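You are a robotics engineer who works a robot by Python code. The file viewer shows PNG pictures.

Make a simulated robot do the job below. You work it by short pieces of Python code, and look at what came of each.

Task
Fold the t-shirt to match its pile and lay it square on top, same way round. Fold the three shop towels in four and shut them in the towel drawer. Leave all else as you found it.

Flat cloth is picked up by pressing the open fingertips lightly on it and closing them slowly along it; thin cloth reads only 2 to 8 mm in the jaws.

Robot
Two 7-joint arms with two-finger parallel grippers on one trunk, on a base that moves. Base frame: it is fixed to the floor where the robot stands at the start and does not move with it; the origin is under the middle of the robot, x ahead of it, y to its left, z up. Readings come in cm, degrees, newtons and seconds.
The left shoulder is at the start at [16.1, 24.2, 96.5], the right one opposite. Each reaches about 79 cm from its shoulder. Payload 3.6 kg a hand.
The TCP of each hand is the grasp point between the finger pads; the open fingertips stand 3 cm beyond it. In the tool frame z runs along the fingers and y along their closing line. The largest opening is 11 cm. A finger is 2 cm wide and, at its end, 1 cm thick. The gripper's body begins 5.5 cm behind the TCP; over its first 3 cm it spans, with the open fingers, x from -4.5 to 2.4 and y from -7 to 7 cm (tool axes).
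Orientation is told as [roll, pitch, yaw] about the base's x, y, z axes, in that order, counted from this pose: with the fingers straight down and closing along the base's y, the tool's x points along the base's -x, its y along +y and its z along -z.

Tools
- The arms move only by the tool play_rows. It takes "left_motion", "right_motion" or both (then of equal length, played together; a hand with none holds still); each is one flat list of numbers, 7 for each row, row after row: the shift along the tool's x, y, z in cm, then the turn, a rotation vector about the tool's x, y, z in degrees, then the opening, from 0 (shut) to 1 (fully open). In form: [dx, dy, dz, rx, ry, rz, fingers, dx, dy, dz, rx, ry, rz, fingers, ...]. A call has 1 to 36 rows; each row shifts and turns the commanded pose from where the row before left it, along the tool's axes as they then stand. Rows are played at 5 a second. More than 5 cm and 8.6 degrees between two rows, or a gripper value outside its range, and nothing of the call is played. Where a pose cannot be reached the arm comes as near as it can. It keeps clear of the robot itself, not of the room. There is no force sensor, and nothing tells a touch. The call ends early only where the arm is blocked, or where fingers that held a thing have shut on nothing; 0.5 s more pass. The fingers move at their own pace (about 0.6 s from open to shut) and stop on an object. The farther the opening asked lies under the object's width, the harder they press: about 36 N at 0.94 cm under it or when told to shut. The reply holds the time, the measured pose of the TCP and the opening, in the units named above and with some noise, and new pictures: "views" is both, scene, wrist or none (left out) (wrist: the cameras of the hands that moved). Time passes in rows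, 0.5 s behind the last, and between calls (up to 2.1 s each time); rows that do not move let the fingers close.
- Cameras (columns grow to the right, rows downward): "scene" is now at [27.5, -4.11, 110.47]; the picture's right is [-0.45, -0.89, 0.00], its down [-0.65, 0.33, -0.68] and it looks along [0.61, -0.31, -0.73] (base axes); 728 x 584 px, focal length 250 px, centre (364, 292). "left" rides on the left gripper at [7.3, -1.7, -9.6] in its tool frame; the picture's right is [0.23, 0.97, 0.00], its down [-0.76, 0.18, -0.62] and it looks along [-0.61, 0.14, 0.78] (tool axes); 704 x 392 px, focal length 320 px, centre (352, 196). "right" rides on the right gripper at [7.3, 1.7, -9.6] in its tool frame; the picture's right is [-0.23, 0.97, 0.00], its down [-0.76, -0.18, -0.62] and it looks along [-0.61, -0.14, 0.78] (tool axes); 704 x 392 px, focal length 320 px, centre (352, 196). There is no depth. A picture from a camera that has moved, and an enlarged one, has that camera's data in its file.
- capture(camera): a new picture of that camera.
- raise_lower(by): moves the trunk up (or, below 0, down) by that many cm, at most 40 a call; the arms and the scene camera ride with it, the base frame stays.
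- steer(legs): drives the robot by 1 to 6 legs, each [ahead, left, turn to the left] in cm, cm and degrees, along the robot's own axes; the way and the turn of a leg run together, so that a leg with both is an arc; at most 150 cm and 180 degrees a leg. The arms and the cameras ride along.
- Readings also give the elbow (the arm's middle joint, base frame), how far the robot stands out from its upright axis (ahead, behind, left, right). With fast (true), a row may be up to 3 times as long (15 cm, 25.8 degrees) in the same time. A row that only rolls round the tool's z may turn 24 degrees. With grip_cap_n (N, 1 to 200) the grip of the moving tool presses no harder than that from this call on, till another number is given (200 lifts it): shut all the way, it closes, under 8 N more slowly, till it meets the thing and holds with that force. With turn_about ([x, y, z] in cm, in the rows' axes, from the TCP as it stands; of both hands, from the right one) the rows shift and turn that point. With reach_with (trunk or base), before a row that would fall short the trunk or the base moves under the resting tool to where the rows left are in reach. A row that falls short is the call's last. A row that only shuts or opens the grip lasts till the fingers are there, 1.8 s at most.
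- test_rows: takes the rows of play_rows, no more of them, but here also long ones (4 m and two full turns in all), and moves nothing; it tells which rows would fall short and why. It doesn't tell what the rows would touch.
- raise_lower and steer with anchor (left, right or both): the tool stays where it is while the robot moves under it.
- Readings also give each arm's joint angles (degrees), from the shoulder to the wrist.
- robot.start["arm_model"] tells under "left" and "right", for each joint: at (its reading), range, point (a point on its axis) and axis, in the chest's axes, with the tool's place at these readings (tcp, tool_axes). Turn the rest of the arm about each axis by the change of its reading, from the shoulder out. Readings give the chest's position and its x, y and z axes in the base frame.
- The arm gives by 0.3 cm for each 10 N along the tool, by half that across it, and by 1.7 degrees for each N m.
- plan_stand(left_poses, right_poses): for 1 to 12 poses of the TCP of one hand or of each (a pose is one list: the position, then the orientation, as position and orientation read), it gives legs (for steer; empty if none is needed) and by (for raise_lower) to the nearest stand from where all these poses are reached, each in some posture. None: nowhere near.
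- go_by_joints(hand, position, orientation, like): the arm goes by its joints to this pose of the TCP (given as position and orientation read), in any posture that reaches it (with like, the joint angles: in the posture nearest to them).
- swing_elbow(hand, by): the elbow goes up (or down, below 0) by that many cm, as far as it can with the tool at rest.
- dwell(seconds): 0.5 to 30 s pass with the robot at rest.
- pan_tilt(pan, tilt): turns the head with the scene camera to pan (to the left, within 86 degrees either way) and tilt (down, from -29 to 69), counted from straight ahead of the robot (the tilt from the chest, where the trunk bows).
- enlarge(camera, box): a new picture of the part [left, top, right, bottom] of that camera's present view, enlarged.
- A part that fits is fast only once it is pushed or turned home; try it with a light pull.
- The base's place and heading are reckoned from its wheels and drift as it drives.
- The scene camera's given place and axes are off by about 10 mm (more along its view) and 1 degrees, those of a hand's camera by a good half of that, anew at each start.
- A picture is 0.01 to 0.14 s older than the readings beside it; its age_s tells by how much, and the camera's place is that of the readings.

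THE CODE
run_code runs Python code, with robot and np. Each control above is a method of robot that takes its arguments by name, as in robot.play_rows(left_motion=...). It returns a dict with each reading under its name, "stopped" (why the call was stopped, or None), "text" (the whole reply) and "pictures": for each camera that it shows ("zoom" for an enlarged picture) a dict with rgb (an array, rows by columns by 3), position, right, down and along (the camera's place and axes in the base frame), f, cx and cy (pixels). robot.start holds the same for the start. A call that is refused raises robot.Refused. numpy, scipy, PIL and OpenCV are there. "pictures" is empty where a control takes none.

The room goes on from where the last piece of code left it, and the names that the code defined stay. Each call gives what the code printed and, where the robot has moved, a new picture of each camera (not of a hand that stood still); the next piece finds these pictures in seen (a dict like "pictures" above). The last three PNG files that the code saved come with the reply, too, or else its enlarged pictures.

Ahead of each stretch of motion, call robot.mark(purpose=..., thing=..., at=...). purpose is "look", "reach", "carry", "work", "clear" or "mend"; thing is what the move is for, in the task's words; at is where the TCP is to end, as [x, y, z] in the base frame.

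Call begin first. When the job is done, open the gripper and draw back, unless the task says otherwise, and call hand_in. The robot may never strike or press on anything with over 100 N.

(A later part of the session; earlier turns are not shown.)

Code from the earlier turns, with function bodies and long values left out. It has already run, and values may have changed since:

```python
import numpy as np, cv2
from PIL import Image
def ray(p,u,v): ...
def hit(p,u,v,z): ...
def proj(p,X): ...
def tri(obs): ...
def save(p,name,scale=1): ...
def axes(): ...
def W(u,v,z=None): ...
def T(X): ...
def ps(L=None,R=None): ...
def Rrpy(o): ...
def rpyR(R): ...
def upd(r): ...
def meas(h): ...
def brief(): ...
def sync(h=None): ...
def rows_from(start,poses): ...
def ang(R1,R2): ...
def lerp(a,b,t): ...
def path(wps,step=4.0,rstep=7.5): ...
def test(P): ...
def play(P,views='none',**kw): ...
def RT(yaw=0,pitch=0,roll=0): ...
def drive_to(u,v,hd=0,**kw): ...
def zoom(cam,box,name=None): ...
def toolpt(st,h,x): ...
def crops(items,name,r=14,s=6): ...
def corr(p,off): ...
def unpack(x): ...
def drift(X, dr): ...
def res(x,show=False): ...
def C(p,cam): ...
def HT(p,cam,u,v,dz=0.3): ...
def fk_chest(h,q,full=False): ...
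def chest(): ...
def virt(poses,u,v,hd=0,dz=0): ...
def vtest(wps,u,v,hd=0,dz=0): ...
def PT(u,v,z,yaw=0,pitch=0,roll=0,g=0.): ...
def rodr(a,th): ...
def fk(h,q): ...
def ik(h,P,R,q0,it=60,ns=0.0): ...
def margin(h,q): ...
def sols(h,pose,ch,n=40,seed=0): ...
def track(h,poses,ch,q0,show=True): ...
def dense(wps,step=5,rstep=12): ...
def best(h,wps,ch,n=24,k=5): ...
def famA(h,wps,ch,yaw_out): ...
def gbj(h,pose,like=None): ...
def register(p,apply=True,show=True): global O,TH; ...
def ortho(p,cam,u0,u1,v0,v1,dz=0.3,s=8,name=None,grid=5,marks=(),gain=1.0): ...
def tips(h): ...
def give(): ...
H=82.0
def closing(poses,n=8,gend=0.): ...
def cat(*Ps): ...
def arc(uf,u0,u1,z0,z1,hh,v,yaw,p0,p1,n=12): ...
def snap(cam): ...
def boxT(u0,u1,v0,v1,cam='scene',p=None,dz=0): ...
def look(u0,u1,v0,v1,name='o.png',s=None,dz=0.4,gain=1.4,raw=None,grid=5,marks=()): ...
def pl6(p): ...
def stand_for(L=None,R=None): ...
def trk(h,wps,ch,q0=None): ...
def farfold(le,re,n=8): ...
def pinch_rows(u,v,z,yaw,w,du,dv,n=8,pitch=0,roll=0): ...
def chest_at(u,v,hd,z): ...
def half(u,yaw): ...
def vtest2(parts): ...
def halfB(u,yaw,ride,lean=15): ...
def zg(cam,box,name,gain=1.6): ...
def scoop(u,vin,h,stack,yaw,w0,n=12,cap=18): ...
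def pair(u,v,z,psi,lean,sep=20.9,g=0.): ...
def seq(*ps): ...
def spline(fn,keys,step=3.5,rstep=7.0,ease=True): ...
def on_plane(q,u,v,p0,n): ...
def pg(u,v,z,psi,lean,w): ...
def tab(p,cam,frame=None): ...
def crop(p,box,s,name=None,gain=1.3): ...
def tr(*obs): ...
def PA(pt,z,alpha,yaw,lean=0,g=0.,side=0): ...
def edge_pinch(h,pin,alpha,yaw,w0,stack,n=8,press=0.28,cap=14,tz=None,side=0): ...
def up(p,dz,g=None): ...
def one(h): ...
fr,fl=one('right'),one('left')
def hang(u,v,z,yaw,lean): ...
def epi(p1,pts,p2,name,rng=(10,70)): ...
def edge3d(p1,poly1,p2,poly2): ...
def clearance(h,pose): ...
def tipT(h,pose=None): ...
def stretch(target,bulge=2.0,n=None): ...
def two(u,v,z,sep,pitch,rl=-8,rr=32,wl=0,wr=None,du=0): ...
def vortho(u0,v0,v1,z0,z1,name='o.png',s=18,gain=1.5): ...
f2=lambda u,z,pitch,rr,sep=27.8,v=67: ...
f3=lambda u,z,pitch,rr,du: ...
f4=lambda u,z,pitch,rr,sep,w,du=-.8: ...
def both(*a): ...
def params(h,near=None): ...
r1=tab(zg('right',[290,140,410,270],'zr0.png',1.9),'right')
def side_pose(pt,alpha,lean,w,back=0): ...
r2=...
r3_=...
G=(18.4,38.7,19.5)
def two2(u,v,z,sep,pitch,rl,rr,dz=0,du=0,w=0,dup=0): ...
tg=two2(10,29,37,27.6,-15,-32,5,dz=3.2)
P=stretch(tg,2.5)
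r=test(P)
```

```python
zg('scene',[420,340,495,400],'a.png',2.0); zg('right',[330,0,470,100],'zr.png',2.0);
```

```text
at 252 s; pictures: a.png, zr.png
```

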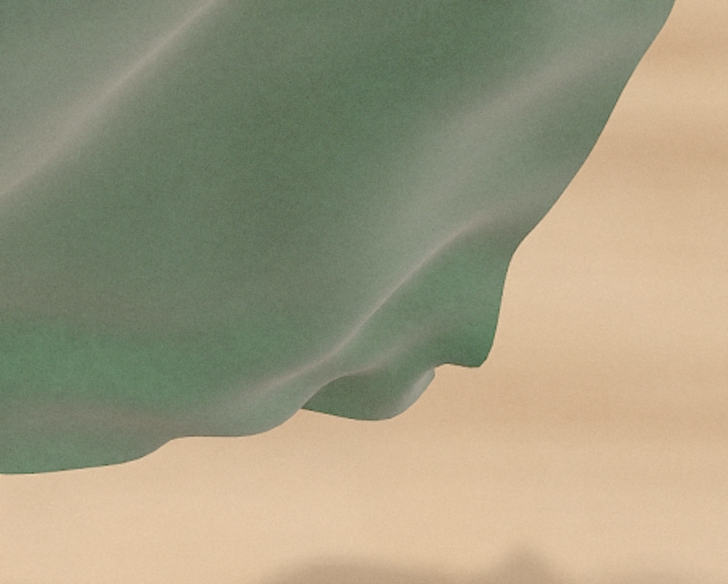

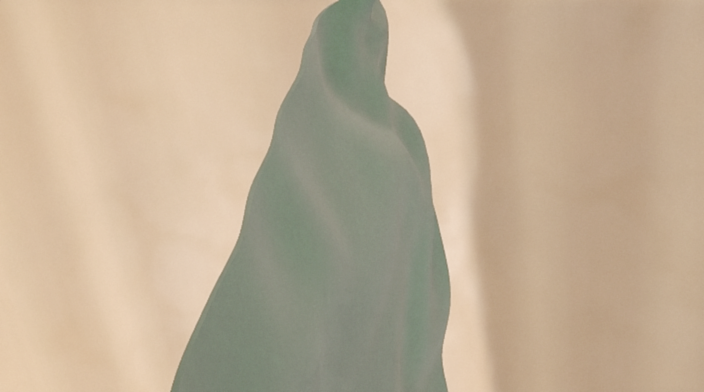

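```python
robot.mark(purpose='work',thing='green shop towel, fold in half',at=list(PT(15,42,2)[0]))
f2=lambda u,v,z,sep,pitch,rl,dz:two2(u,v,z,sep,pitch,rl,5,dz=dz)
P=spline(f2,[(10,29,37,27.6,-15,-32,3.2),(8.5,27.8,33.5,28.8,-12,-32,3.1),(12,27.6,30.2,28.9,-9,-31,3.1),(20,27.6,24.8,28.9,-7,-30,3.1),(28.3,27.6,17.6,28.9,-10,-28,3.1)],2.2,6); r=test(P)
if 'every row' in r['text']:
    play(P); give()
    z=look(0,42,4,54,dz=0.2,raw='raw.png',gain=1.5)
```

```text
TEST n=15: every row is in reach
give {'left': [0.04, 0.04, -0.06], 'right': [-0.01, -0.08, 0.04]} tips z {'left': 17.54, 'right': 14.59} w 0.2 0.2
at 256 s; pictures: scene, right, left, o.png, raw.png
```

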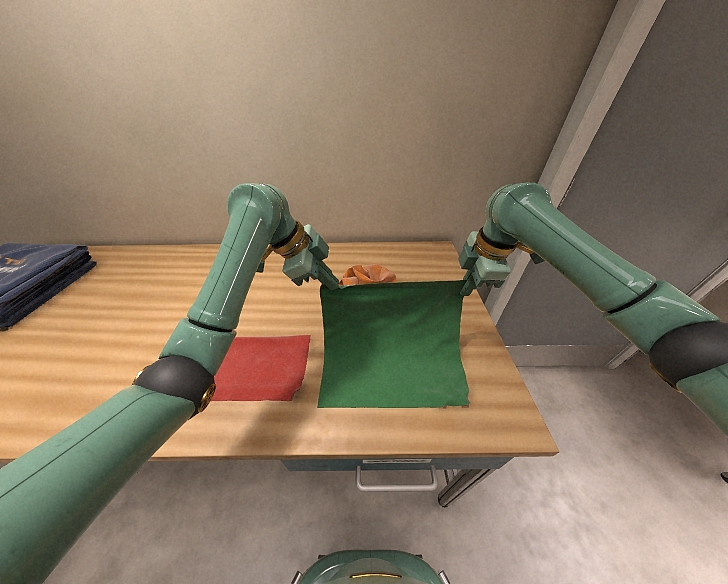

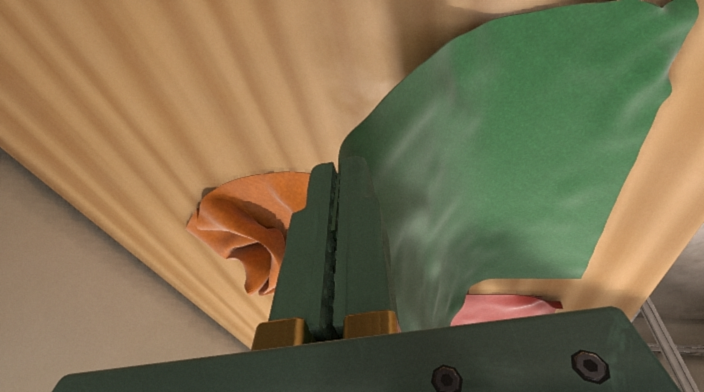

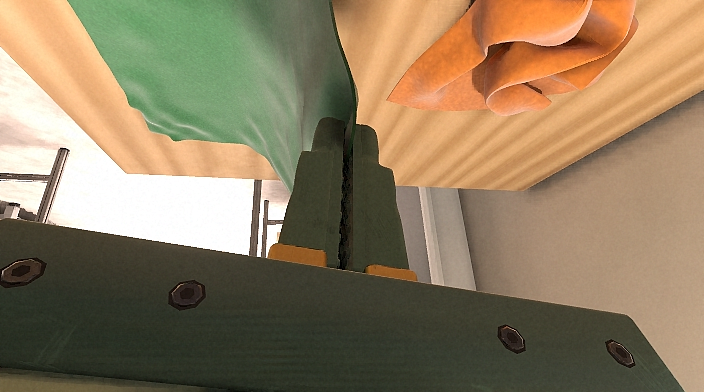

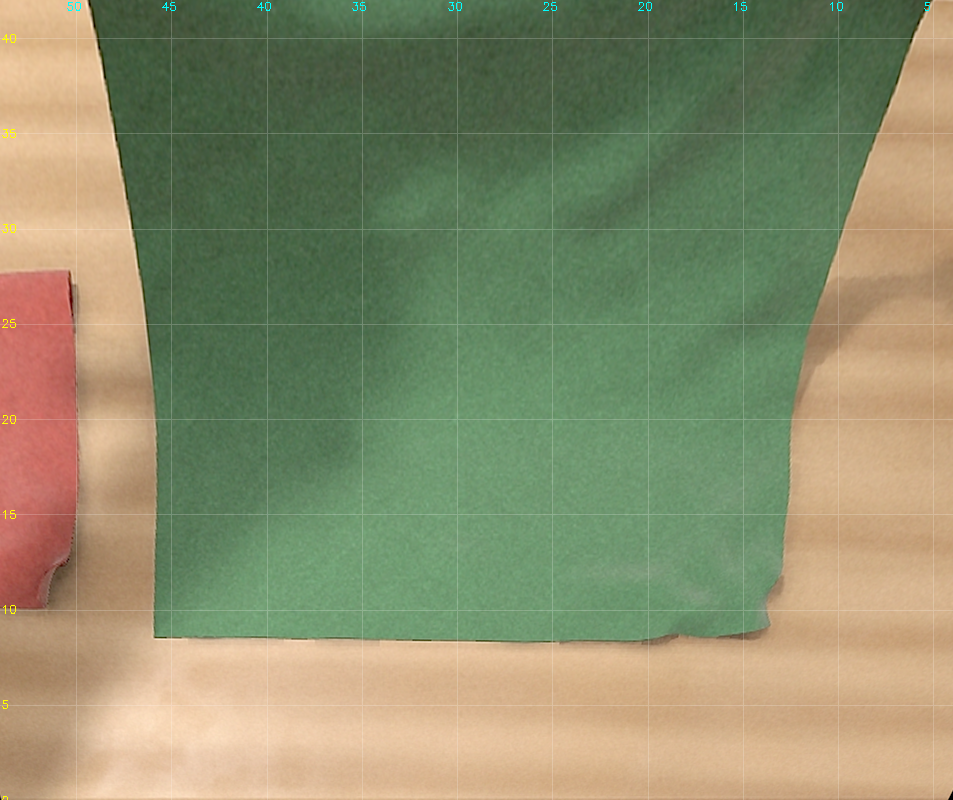

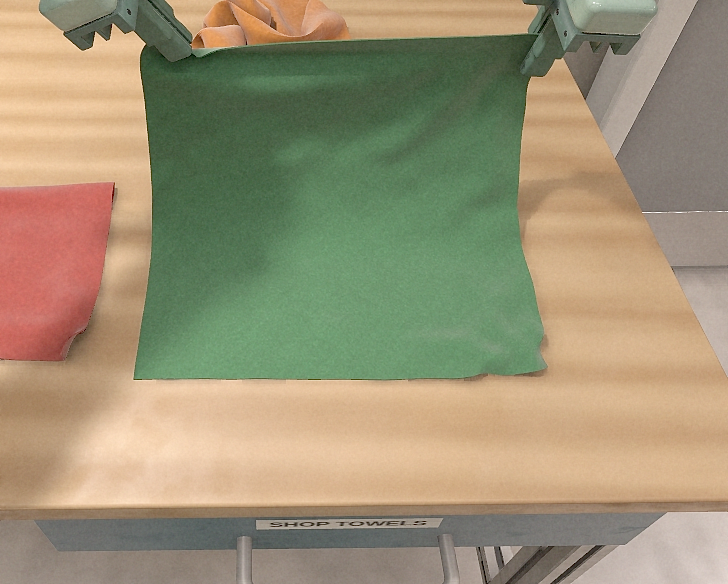

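```python
kl=params('left'); kr=params('right'); print(np.round(kl,1),np.round(kr,1))
keys=[kl+kr,(25.3,42.1,15.3,-90,-17,-27,0)+(26,13.2,12.4,90,-17,5,0),(20,42.15,12,-90,-29,-24,0)+(21.2,13.25,9.6,90,-29,5,0),(14.8,42.2,6.8,-90,-42,-21,0)+(16.4,13.3,5.1,90,-42,5,0),(12.3,42.2,2.6,-90,-50,-20,0)+(13.9,13.3,1.8,90,-50,5,0)]
P=spline(both,keys,2.2,6); r=test(P)
print([clearance(h,P[h][-1]) for h in P])
if 'every row' in r['text']:
    play(P); give()
    z=look(0,36,4,54,dz=0.3,gain=1.5)
```

```text
[ 28.3  42.1  17.6 -90.  -10.  -28.    0. ] [ 28.8  13.2  14.5  90.  -10.    5.    0. ]
TEST n=12: every row is in reach
[{'tips': 1.6, 'body': 1.8, 'cam': 3.7}, {'tips': 1.0, 'body': 1.7, 'cam': 5.1}]
give {'left': [0.03, 0.18, 0.06], 'right': [-0.02, -0.01, 0.16]} tips z {'left': 2.66, 'right': 1.97} w 0.17 0.2
at 258 s; pictures: scene, right, left, o.png
```

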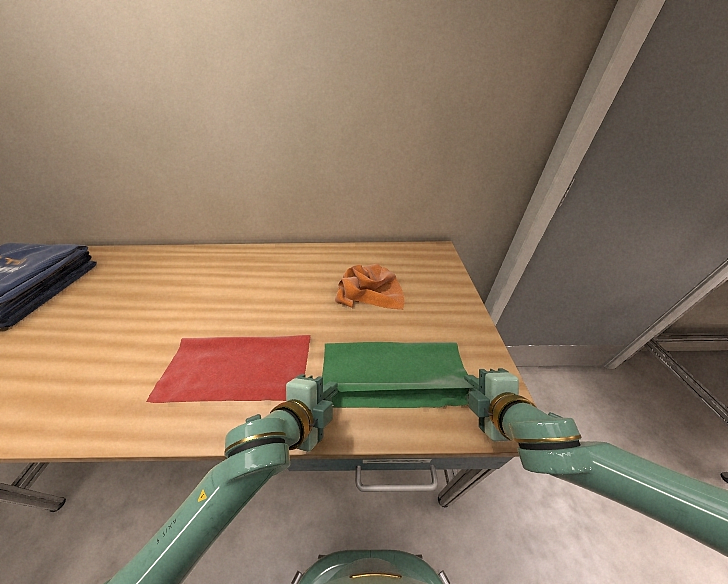

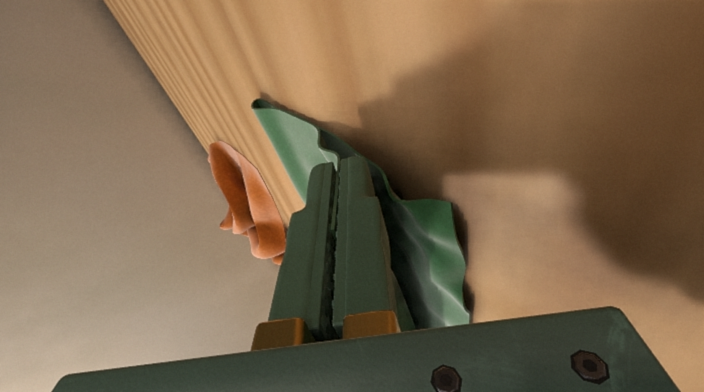

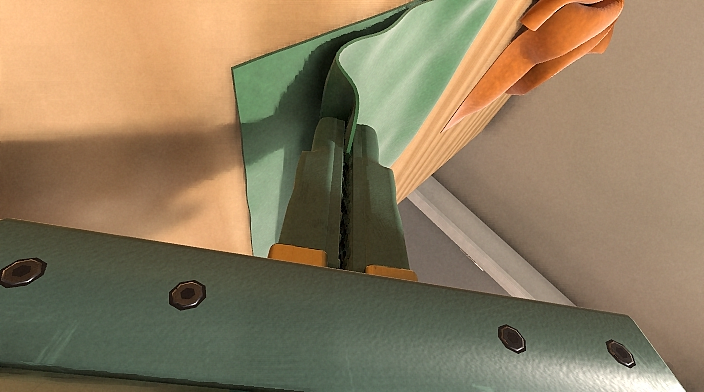

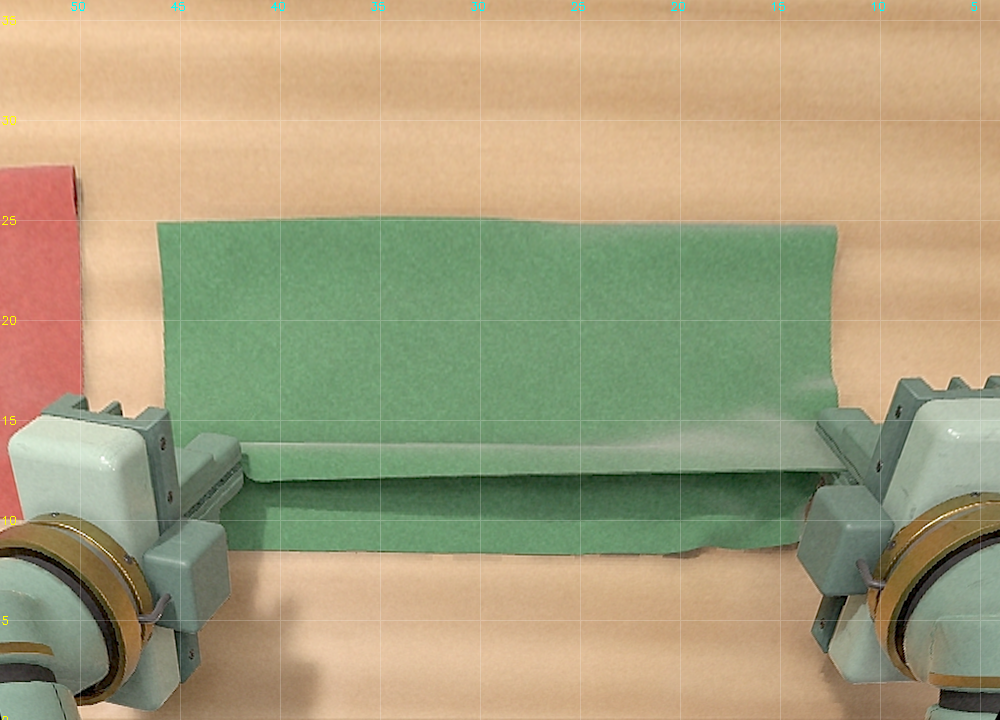

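```python
robot.mark(purpose='clear',thing='green shop towel',at=list(PT(10,45,13)[0]))
def B2(l,r): return both(*l,*r)
head=seq(B2((12.3,42.2,2.5,-90,-50,-20,1.2),(13.9,13.3,2.0,90,-50,5,1.2)),B2((12.2,42.25,2.5,-90,-50,-20,2),(13.8,13.25,2.2,90,-50,5,2)),B2((12.0,42.3,2.5,-90,-50,-20,2),(13.6,13.2,2.2,90,-49,5,2)))
keys=[(12,42.3,2.5,-90,-50,-20,2)+(13.6,13.2,2.2,90,-49,5,2),(8.8,43.5,2.4,-90,-36,-18,2)+(11.5,10.5,2.4,90,-38,5,2),(7.5,46,4.5,-90,-20,-14,2.5)+(10.5,8,4.5,90,-22,4,2.5),(11,50,14,-90,-5,-12,4)+(17,11,14,105,-5,0,4)]
P=cat(head,spline(both,keys,2.2,6.5)); r=test(P)
if 'every row' in r['text']: play(P); give()
z=look(0,36,4,54,dz=0.3,gain=1.5)
zo=look(30,62,16,50,dz=0.2,name='o2.png',raw='raw.png',gain=1.2,grid=2)
EP=edge_pinch('right',(38.4,27.6),-98,172,4.1,0.13)
stand_for(None,[EP[0],EP[-1]])
for bu in (-27,-25,-23): vtest({'right':[up(EP[0],7),EP[0],EP[-1]]},bu,40,0)
```

```text
TEST n=15: every row is in reach
give {'left': [0.18, 0.15, 0.02], 'right': [-0.06, -0.08, 0.13]} tips z {'left': 14.01, 'right': 14.13} w 4.0 4.0
legs: [[7.5, 0.0, 0.0], [0.0, 0.0, 15.0]]
by: -10.0
  -> stand [-22.12  34.79] hd 15.2 chest z 110.23
(-27, 40, 0) right hand would fall short: row 2, 3 (row 2: the arm is stretched; short by 4.1 cm and 0.0 degrees; the last pose is in reach with the trunk moved by -10.0 cm; with reach_with the robot looks for a place from which the rows are in reach)
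(-25, 40, 0) every row is in reach
(-23, 40, 0) every row is in reach
at 262 s; pictures: scene, right, left, o.png, o2.png, raw.png
```

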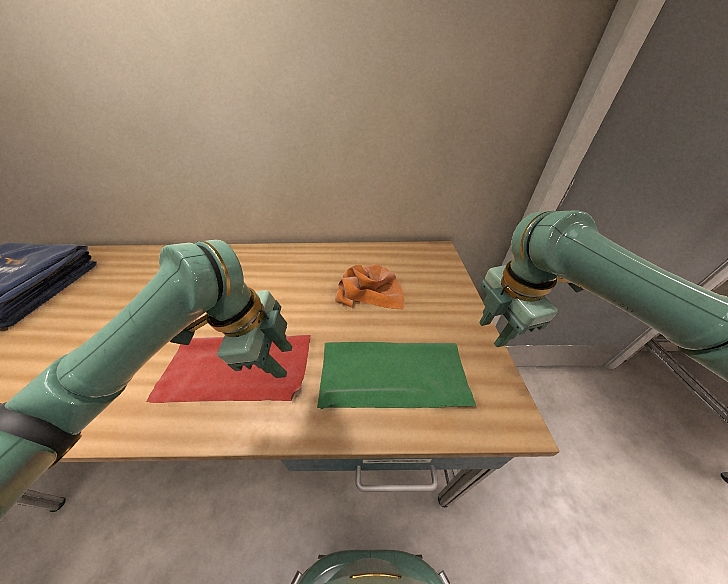

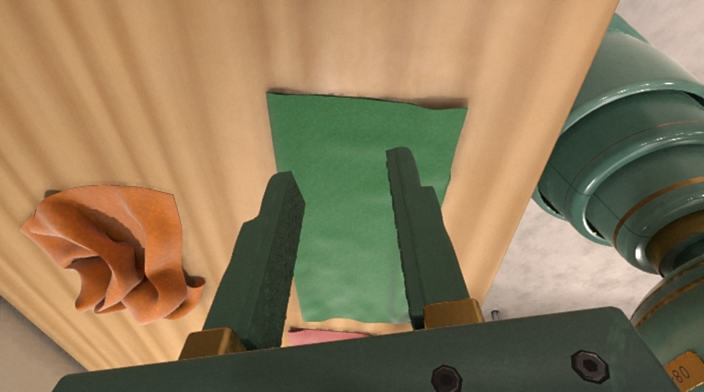

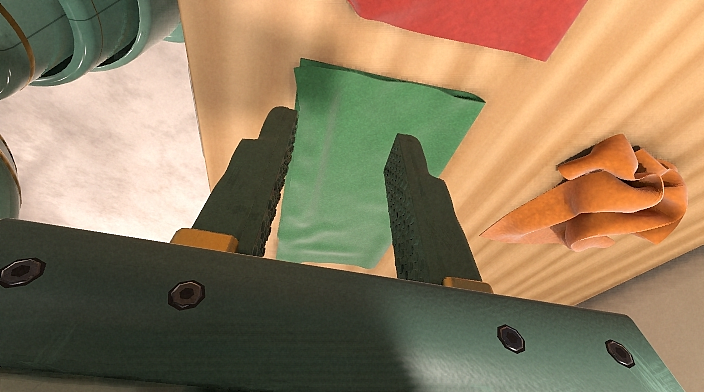

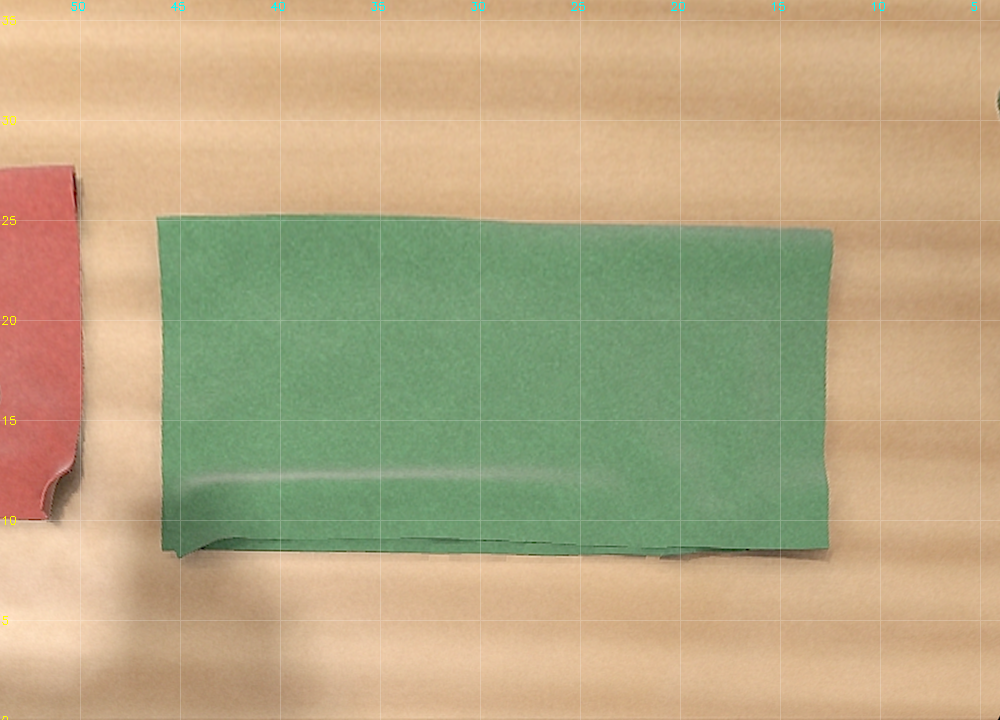

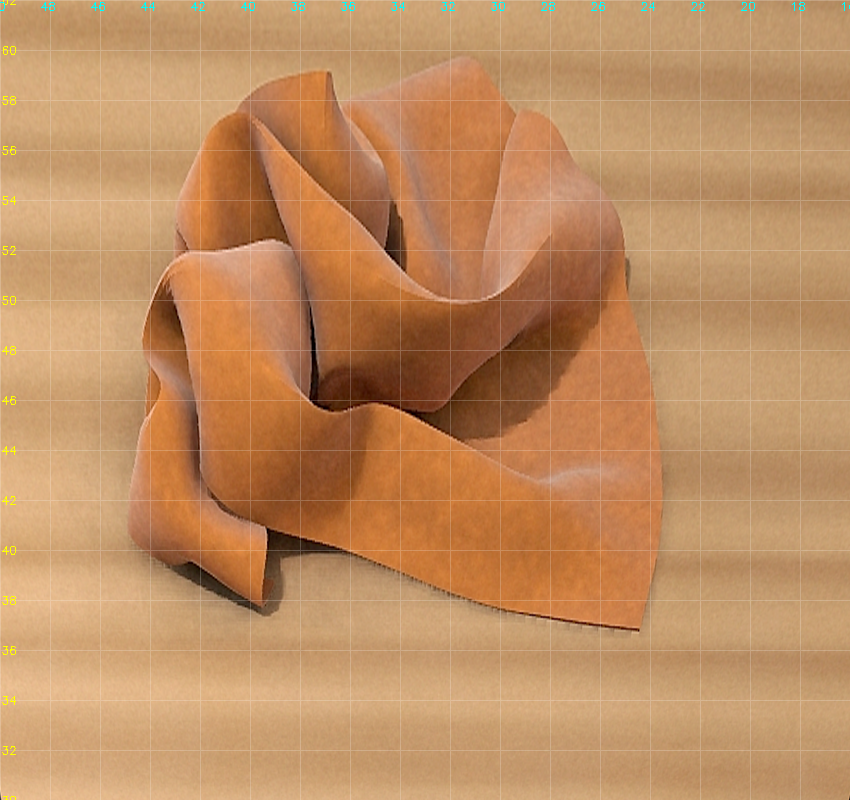

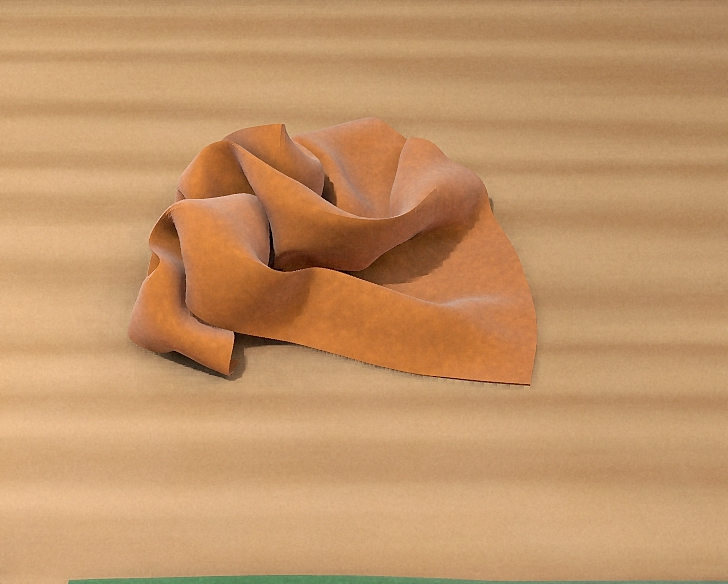

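```python
EP=edge_pinch('right',(38.0,27.9),-98,172,4.2,0.13,tz=0.1)
robot.mark(purpose='reach',thing='orange shop towel, corner',at=list(EP[0][0]))
r=drive_to(-25,38,8); print(r['stopped'])
s=snap('scene'); register(s)
EP=edge_pinch('right',(38.0,27.9),-98,172,4.2,0.13,tz=0.1)
P=path({'right':[up(EP[0],5)]},3.5,8)
r=test(cat(P,{'right':[EP[0],EP[-1]]}))
if 'every row' in r['text']: play(P); brief()
ortho(snap('right'),'right',28,48,16,36,dz=0.2,s=28,name='o.png',gain=1.3,grid=2,marks=tips('right'));
```

```text
None
reg [-0.06  0.07  0.16] {'F': (49, 0.0), 'B': (67, -0.01), 'R': (33, -0.03)}
TEST n=10: every row is in reach
t 266.4 stopped None
left T [12.86 59.41 98.94] o [5.3, -11.6, -106.4] w 4.0 q [52.3, 37.9, -40.8, 126.2, 123.1, -140.7, 30.4] elb [ -4.5   82.99 103.2 ]
right T [37.67 25.85 89.9 ] o [-1.4, -0.2, 149.3] w 4.29 q [65.9, 16.9, -43.8, 59.4, 89.6, -123.8, -95.6] elb [ 12.39  11.49 105.69]
base [39.33, -1.82, -14.9] [-25.11  38.26] chest [-20.39  38.7  120.23] bow 7.7 travel [-31.6, 44.7] out [70.0, 30.0, 49.0, 39.0]
at 266 s; pictures: scene, right, left, o.png
```

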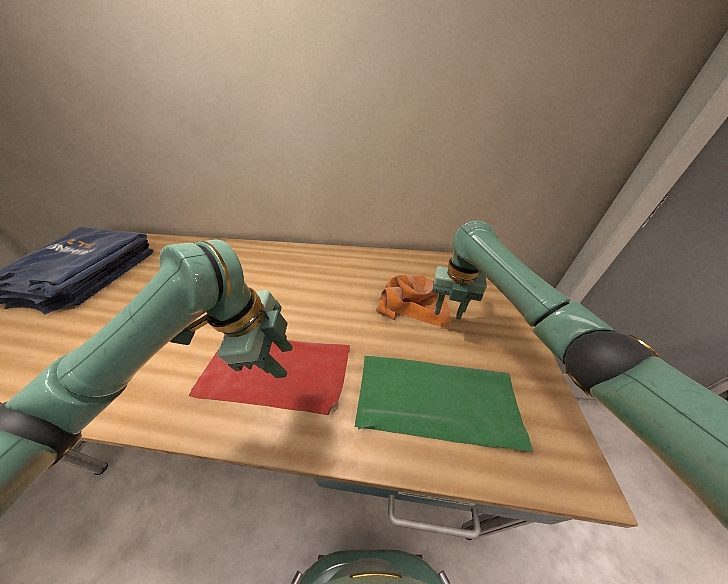

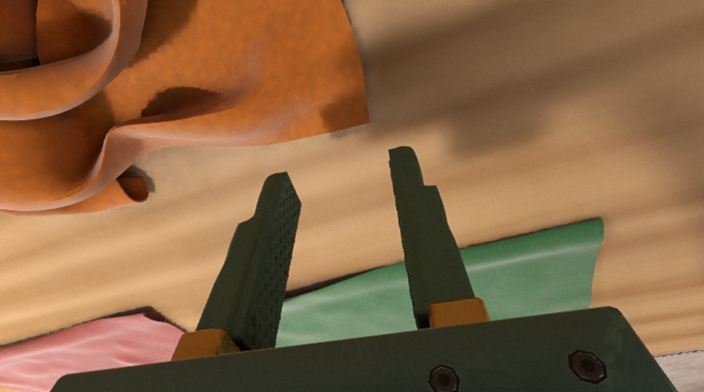

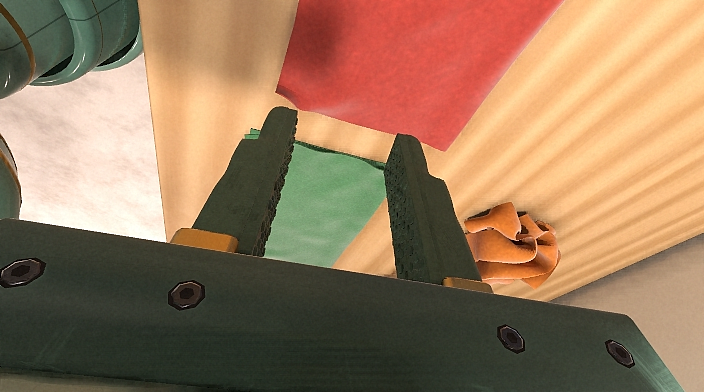

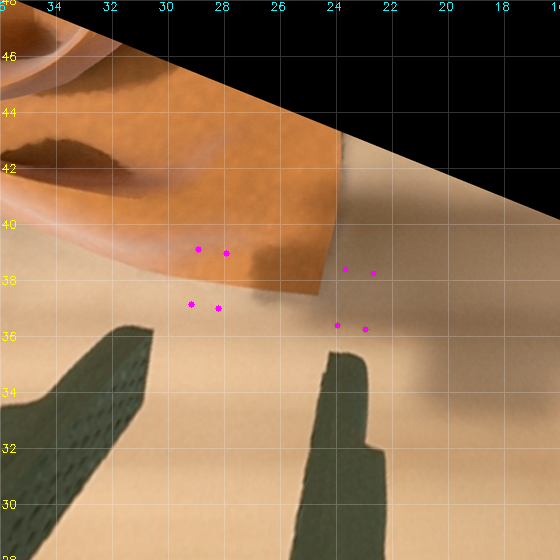

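```python
import inspect
brief()
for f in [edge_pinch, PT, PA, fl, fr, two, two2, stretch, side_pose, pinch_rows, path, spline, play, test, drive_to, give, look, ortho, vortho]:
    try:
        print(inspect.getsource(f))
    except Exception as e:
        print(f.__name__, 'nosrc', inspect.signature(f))
```

```text
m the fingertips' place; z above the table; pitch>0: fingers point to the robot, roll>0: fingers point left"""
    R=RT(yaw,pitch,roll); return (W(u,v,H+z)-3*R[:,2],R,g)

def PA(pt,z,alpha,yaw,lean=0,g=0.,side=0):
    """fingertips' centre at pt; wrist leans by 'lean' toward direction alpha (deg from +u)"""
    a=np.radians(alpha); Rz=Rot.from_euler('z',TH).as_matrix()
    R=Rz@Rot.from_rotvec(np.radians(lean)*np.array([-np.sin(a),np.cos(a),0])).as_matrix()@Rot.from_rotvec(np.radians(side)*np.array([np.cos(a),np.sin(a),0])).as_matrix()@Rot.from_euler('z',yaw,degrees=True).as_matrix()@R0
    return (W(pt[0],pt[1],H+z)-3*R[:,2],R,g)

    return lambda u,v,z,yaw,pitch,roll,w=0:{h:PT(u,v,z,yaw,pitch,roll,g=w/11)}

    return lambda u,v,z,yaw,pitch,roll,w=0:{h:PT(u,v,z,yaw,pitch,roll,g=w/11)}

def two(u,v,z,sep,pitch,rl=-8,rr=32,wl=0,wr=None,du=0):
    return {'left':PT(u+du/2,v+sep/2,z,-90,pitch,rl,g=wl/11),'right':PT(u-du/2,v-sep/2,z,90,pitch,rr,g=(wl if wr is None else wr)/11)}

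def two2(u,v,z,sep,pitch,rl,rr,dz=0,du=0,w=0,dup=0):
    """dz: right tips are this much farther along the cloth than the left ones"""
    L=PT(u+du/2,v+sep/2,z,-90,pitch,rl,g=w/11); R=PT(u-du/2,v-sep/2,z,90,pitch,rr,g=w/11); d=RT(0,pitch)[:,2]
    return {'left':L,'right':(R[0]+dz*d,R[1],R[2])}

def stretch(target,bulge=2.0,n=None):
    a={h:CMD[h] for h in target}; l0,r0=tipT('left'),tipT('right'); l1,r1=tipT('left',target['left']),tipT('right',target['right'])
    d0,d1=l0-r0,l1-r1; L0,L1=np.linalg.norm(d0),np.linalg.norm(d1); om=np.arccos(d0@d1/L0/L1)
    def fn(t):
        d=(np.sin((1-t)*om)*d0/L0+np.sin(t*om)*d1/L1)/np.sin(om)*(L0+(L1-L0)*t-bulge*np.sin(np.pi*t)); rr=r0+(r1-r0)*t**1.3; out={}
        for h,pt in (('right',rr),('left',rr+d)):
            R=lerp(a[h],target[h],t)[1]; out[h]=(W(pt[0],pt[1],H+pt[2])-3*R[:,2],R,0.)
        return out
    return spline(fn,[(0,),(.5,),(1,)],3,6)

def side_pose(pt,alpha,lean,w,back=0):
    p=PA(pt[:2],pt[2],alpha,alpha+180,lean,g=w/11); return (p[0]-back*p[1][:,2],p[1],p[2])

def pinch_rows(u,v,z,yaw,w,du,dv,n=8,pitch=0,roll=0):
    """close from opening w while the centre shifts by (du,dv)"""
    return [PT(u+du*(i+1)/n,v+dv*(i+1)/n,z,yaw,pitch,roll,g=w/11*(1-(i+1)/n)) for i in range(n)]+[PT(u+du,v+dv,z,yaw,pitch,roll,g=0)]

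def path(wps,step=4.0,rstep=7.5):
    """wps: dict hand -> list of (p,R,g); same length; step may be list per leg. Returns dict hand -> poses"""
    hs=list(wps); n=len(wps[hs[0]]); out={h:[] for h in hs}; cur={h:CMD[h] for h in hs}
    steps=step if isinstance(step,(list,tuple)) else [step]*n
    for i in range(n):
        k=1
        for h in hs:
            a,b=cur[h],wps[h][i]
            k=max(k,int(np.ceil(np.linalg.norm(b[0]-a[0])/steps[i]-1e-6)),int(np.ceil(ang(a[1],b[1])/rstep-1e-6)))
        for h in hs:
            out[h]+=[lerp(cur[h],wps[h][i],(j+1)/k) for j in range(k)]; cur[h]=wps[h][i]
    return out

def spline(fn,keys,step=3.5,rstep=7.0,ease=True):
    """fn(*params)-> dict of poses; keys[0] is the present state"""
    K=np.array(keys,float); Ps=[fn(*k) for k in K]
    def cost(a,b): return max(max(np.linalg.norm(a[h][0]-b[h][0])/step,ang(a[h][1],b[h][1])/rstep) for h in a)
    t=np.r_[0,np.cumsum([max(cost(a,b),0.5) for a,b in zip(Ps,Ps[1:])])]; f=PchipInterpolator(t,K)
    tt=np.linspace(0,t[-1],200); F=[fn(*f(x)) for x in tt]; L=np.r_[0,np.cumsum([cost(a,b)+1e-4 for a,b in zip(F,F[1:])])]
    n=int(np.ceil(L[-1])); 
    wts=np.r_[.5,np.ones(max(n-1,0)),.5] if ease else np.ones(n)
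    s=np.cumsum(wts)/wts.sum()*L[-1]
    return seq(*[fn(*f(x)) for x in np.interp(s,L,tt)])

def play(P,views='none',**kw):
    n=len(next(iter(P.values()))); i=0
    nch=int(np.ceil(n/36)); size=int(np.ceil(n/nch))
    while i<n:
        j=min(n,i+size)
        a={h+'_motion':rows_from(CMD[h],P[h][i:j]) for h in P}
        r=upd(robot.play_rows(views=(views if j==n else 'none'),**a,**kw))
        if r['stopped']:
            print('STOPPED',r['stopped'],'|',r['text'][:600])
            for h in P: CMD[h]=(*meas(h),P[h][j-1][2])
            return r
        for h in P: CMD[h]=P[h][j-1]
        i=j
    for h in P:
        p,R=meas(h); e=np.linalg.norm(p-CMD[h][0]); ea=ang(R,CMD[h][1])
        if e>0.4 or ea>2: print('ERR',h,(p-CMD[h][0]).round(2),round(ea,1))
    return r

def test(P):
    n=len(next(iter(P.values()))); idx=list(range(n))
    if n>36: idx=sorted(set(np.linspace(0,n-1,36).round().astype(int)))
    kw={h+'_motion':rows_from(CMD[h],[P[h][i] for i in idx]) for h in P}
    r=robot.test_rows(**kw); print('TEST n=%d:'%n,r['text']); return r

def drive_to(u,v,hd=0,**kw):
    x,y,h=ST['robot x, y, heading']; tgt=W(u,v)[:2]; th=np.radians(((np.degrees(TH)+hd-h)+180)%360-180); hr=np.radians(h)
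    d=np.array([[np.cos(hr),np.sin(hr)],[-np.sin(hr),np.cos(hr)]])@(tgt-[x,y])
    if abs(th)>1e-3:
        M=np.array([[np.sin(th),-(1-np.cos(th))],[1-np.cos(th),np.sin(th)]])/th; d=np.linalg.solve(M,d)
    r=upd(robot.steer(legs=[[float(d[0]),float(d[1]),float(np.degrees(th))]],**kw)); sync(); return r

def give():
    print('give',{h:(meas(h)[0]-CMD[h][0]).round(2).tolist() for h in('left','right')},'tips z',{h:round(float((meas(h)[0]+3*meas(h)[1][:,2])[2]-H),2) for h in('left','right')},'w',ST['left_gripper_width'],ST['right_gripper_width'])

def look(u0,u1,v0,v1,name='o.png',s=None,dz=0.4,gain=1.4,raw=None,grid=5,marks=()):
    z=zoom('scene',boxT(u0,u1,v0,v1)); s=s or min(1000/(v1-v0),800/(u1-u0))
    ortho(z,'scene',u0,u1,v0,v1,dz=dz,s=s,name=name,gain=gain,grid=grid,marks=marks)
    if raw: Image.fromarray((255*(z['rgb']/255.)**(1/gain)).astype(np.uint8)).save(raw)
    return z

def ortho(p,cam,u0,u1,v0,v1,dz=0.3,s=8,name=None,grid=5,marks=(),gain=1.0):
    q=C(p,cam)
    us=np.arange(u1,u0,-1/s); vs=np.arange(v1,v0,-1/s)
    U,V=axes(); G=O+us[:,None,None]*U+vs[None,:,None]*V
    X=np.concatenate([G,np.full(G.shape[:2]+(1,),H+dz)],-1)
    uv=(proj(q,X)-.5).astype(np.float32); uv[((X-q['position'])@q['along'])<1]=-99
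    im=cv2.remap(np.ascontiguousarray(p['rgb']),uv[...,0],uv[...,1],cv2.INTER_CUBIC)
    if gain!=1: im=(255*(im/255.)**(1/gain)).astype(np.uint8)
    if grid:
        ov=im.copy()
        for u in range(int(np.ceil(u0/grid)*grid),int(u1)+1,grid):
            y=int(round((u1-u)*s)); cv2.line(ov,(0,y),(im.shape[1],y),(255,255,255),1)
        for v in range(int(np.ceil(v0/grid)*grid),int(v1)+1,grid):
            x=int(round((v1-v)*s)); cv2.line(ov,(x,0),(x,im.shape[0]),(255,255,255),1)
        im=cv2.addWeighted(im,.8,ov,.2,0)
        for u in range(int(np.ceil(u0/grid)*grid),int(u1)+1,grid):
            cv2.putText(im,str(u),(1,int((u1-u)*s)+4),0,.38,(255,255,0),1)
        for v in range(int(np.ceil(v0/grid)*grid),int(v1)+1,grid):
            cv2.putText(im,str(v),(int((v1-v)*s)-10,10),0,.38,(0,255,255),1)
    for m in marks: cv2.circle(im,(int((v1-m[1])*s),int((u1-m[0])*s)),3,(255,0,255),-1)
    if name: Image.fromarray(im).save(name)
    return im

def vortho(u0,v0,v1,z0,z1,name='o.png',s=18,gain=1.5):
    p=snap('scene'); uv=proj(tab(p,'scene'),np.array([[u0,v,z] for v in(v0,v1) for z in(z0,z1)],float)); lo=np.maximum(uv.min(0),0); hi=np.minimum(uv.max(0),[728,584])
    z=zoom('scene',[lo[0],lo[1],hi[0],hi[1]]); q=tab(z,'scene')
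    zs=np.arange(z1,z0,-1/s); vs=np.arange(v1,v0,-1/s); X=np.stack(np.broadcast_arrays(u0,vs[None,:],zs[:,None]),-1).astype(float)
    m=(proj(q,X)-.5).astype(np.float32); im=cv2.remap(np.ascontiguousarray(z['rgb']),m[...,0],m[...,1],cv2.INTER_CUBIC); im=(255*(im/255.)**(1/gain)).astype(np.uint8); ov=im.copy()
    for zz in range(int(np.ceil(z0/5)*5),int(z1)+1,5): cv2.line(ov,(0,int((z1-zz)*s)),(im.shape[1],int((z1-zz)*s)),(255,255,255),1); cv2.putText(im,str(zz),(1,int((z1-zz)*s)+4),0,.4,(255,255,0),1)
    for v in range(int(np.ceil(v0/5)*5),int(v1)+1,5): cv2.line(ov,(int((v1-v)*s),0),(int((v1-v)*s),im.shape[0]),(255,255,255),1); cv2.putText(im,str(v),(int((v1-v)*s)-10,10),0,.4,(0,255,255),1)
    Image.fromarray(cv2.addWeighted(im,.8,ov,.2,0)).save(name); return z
at 266 s; pictures: none, as the robot has not moved
```

```python
brief()
s=snap('scene'); Image.fromarray(s['rgb']).save('s.png')
p=snap('right'); Image.fromarray(p['rgb']).save('r.png')
look(25,70,10,60,name='o.png',dz=0.4)
```

```text
t 266.4 stopped None
left T [12.86 59.41 98.94] o [5.3, -11.6, -106.4] w 4.0 q [52.3, 37.9, -40.8, 126.2, 123.1, -140.7, 30.4] elb [ -4.5   82.99 103.2 ]
right T [37.67 25.85 89.9 ] o [-1.4, -0.2, 149.3] w 4.29 q [65.9, 16.9, -43.8, 59.4, 89.6, -123.8, -95.6] elb [ 12.39  11.49 105.69]
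base [39.33, -1.82, -14.9] [-25.11  38.26] chest [-20.39  38.7  120.23] bow 7.7 travel [-31.6, 44.7] out [70.0, 30.0, 49.0, 39.0]
at 266 s; pictures: s.png, r.png, o.png
```

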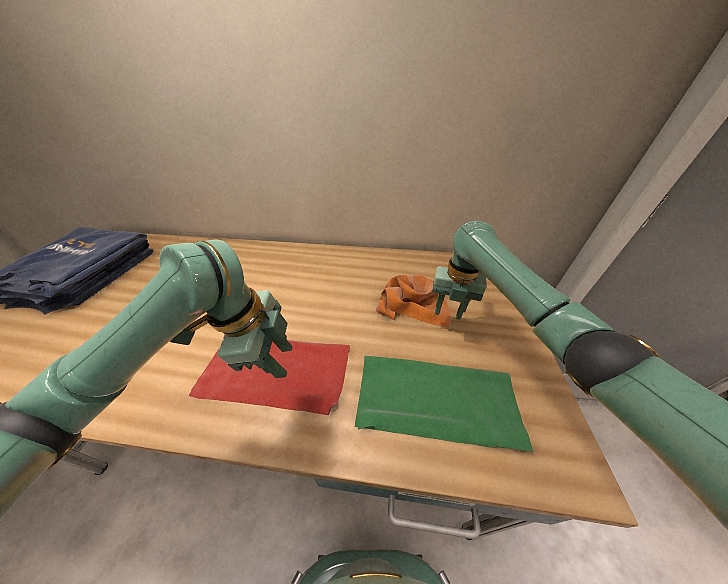

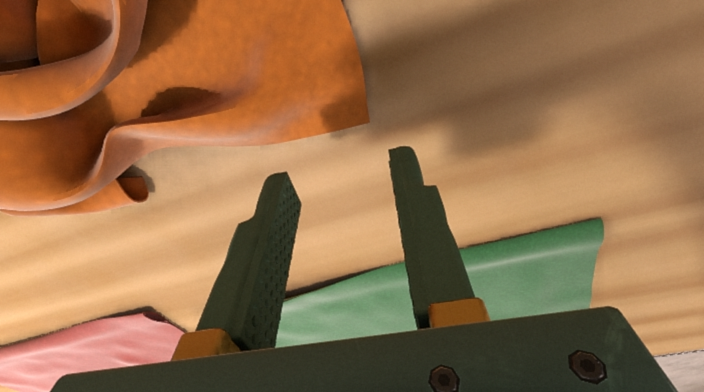

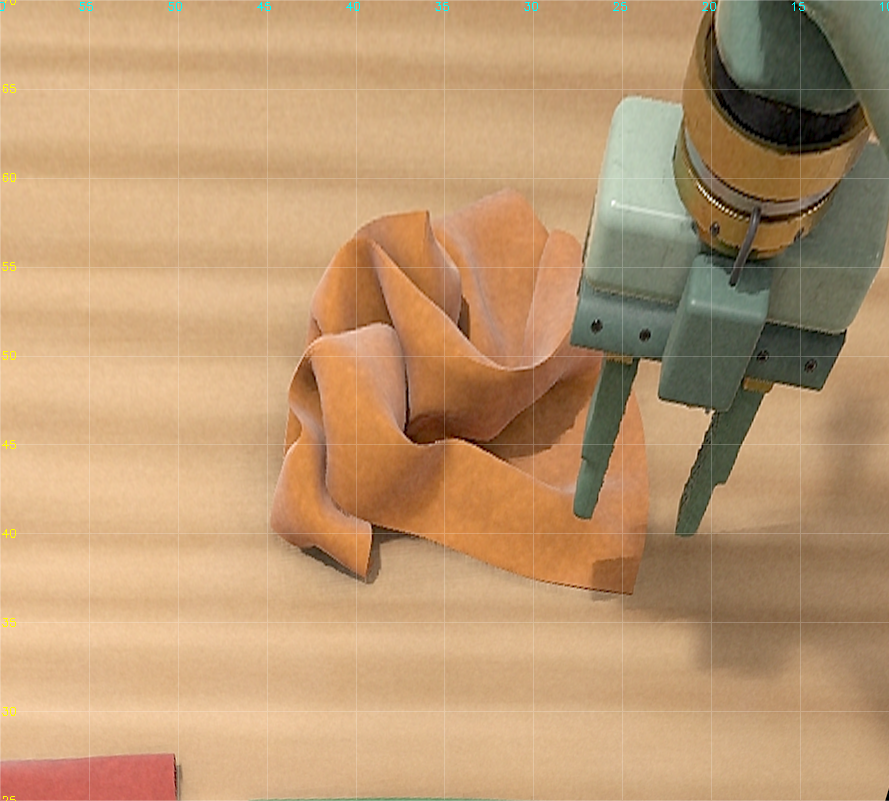

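```python
EP=edge_pinch('right',(38.7,28.0),-98,172,4.2,0.13,tz=0.1)
P=path({'right':[EP[0]]},2.0)
test(cat(P,{'right':EP[1:]}))
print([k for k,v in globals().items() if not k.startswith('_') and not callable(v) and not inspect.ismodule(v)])
def tips_of(pose):
    p,R,g=pose; w=g*11
    return [T(p+3*R[:,2]+s*(w/2+.5)*R[:,1])-[0,0,H] for s in(-1,1)]
print(tips_of(EP[0]))
ortho(p,'right',30,50,18,42,dz=0.2,s=36,name='o.png',grid=2,marks=[t[:2] for t in tips_of(EP[0])]);
```

```text
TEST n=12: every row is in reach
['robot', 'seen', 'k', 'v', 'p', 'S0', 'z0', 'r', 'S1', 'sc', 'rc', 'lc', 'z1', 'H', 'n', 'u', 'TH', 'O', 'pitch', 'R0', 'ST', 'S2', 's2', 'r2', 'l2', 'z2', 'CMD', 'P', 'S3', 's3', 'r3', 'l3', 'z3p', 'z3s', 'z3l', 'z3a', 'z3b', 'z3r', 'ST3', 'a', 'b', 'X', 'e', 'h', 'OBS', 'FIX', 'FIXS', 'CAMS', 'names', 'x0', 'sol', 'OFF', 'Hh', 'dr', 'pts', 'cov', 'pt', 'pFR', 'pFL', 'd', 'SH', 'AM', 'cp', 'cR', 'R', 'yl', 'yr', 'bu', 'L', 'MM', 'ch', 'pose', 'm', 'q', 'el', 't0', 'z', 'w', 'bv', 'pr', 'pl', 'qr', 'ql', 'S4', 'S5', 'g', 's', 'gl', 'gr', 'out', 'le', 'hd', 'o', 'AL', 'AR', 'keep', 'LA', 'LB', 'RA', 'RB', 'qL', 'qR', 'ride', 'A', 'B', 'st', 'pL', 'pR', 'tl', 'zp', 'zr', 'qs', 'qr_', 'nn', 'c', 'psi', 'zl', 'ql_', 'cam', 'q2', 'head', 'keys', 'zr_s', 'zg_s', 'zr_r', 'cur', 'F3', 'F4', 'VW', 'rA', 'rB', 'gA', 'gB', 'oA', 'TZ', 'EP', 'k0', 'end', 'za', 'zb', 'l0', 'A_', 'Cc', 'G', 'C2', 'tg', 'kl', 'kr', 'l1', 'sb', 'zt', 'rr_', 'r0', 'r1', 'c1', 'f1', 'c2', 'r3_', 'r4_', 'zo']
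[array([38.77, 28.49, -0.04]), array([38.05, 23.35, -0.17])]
at 266 s; pictures: scene, o.png
```

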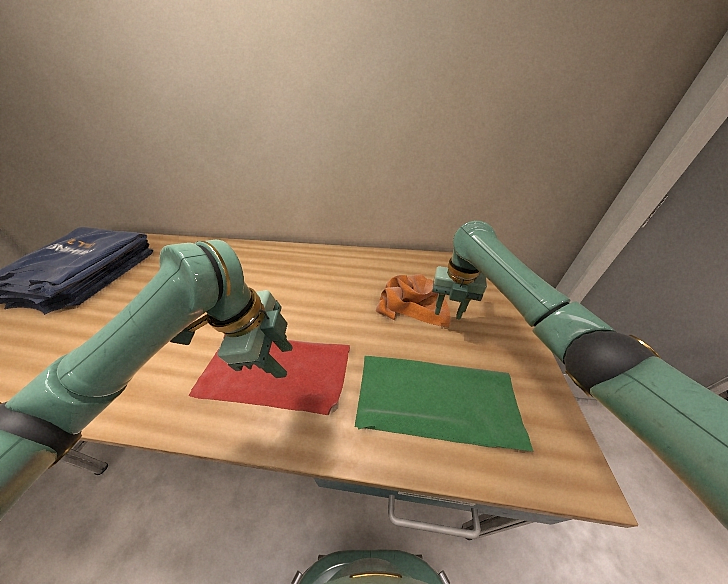

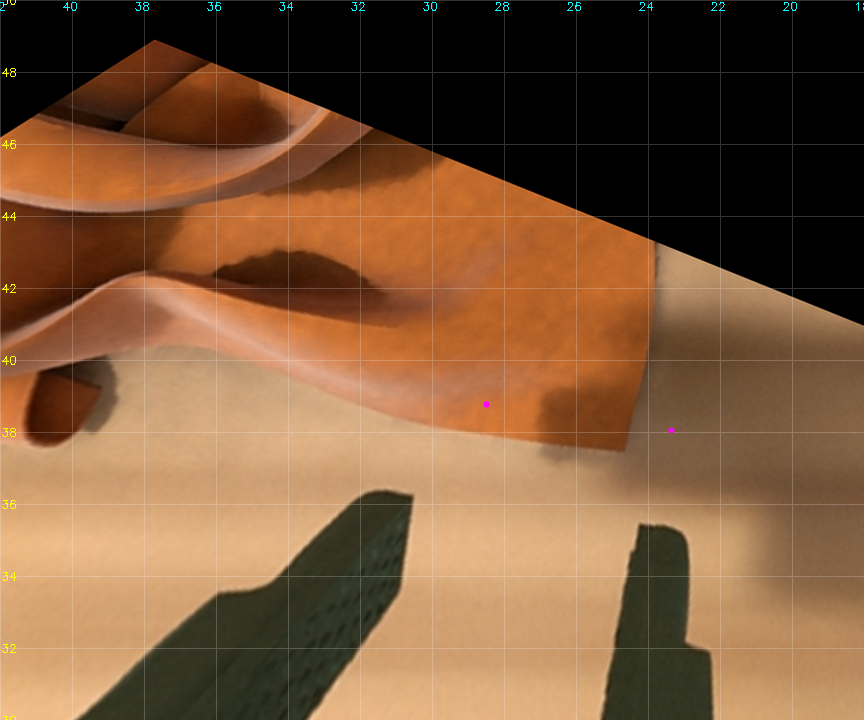

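```python
robot.mark(purpose='reach',thing='orange shop towel',at=[float(x) for x in EP[0][0]])
P=path({'right':[up(EP[0],1.0),EP[0]]},[2.5,1.0])
play(P); give()
p=snap('right'); Image.fromarray(p['rgb']).save('r.png')
ortho(p,'right',30,50,18,42,dz=0.2,s=36,name='o.png',grid=2,marks=[t[:2] for t in tips_of(EP[0])]);
```

```text
give {'left': [0.02, 0.06, -0.01], 'right': [0.08, 0.09, 0.27]} tips z {'left': 14.04, 'right': 0.16} w 4.0 4.29
at 267 s; pictures: scene, right, r.png, o.png
```

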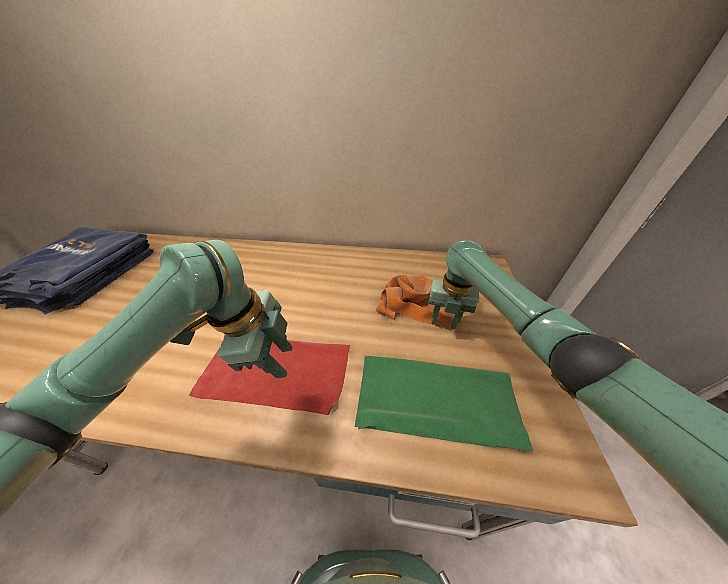

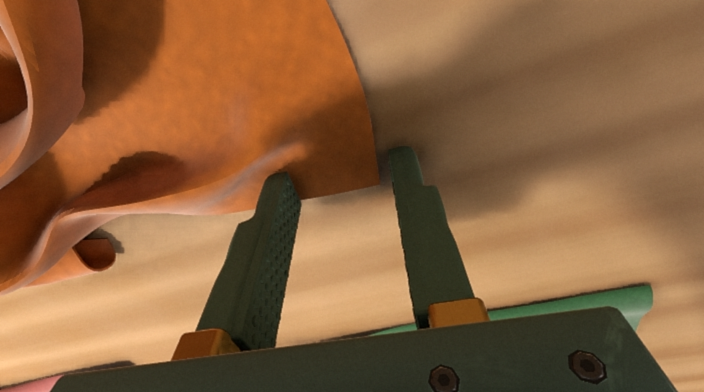

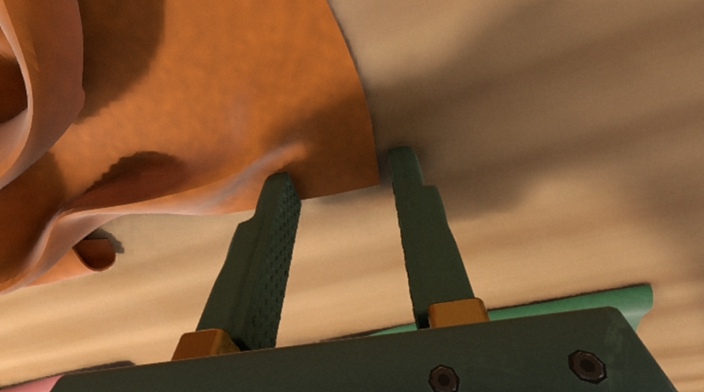

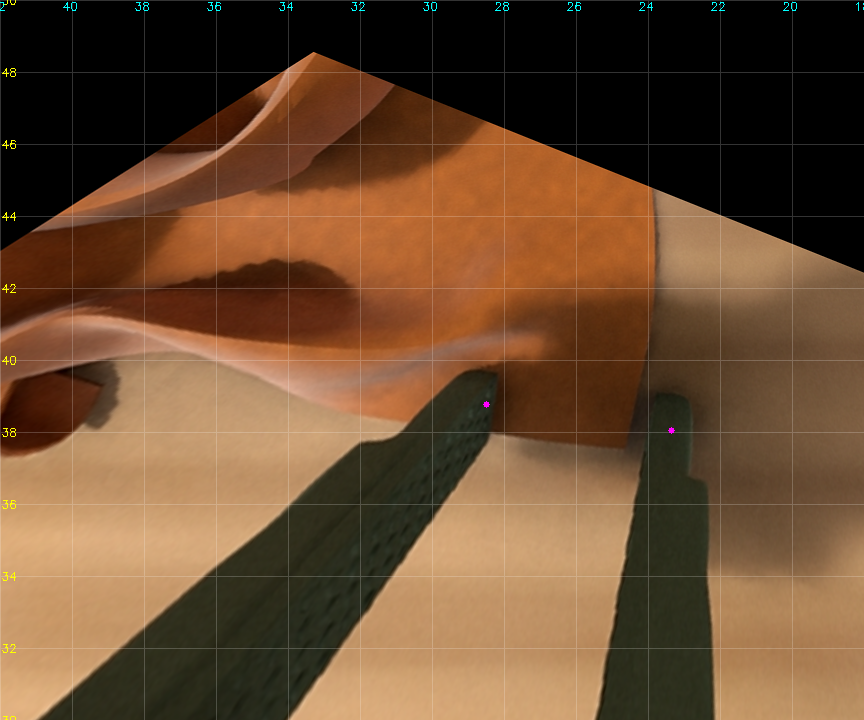

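```python
robot.mark(purpose='work',thing='orange shop towel',at=[float(x) for x in up(EP[-1],5)[0]])
play({'right':EP[1:-1]+[up(EP[-1],0.05),up(EP[-1],0.3),up(EP[-1],1.5),up(EP[-1],3.5)]}); give(); brief()
p=snap('right'); Image.fromarray(p['rgb']).save('r.png')
z=look(28,55,15,45,name='o.png',raw='z.png')
```

```text
give {'left': [0.08, 0.05, -0.03], 'right': [0.08, 0.12, -0.01]} tips z {'left': 14.02, 'right': 3.39} w 4.0 0.23
t 270.4 stopped None
left T [12.86 59.44 98.95] o [5.3, -11.6, -106.4] w 4.0 q [52.3, 38.0, -40.8, 126.2, 123.1, -140.7, 30.4] elb [ -4.5   82.99 103.2 ]
right T [38.61 27.35 88.34] o [-10.5, -0.1, 149.4] w 0.23 q [64.0, 16.5, -40.4, 56.6, 87.2, -112.7, -105.2] elb [ 12.05  11.55 104.89]
base [39.34, -1.82, -14.9] [-25.1   38.26] chest [-20.37  38.69 120.21] bow 7.7 travel [-31.6, 44.7] out [71.0, 30.0, 49.0, 39.0]
at 270 s; pictures: scene, right, r.png, o.png, z.png
```

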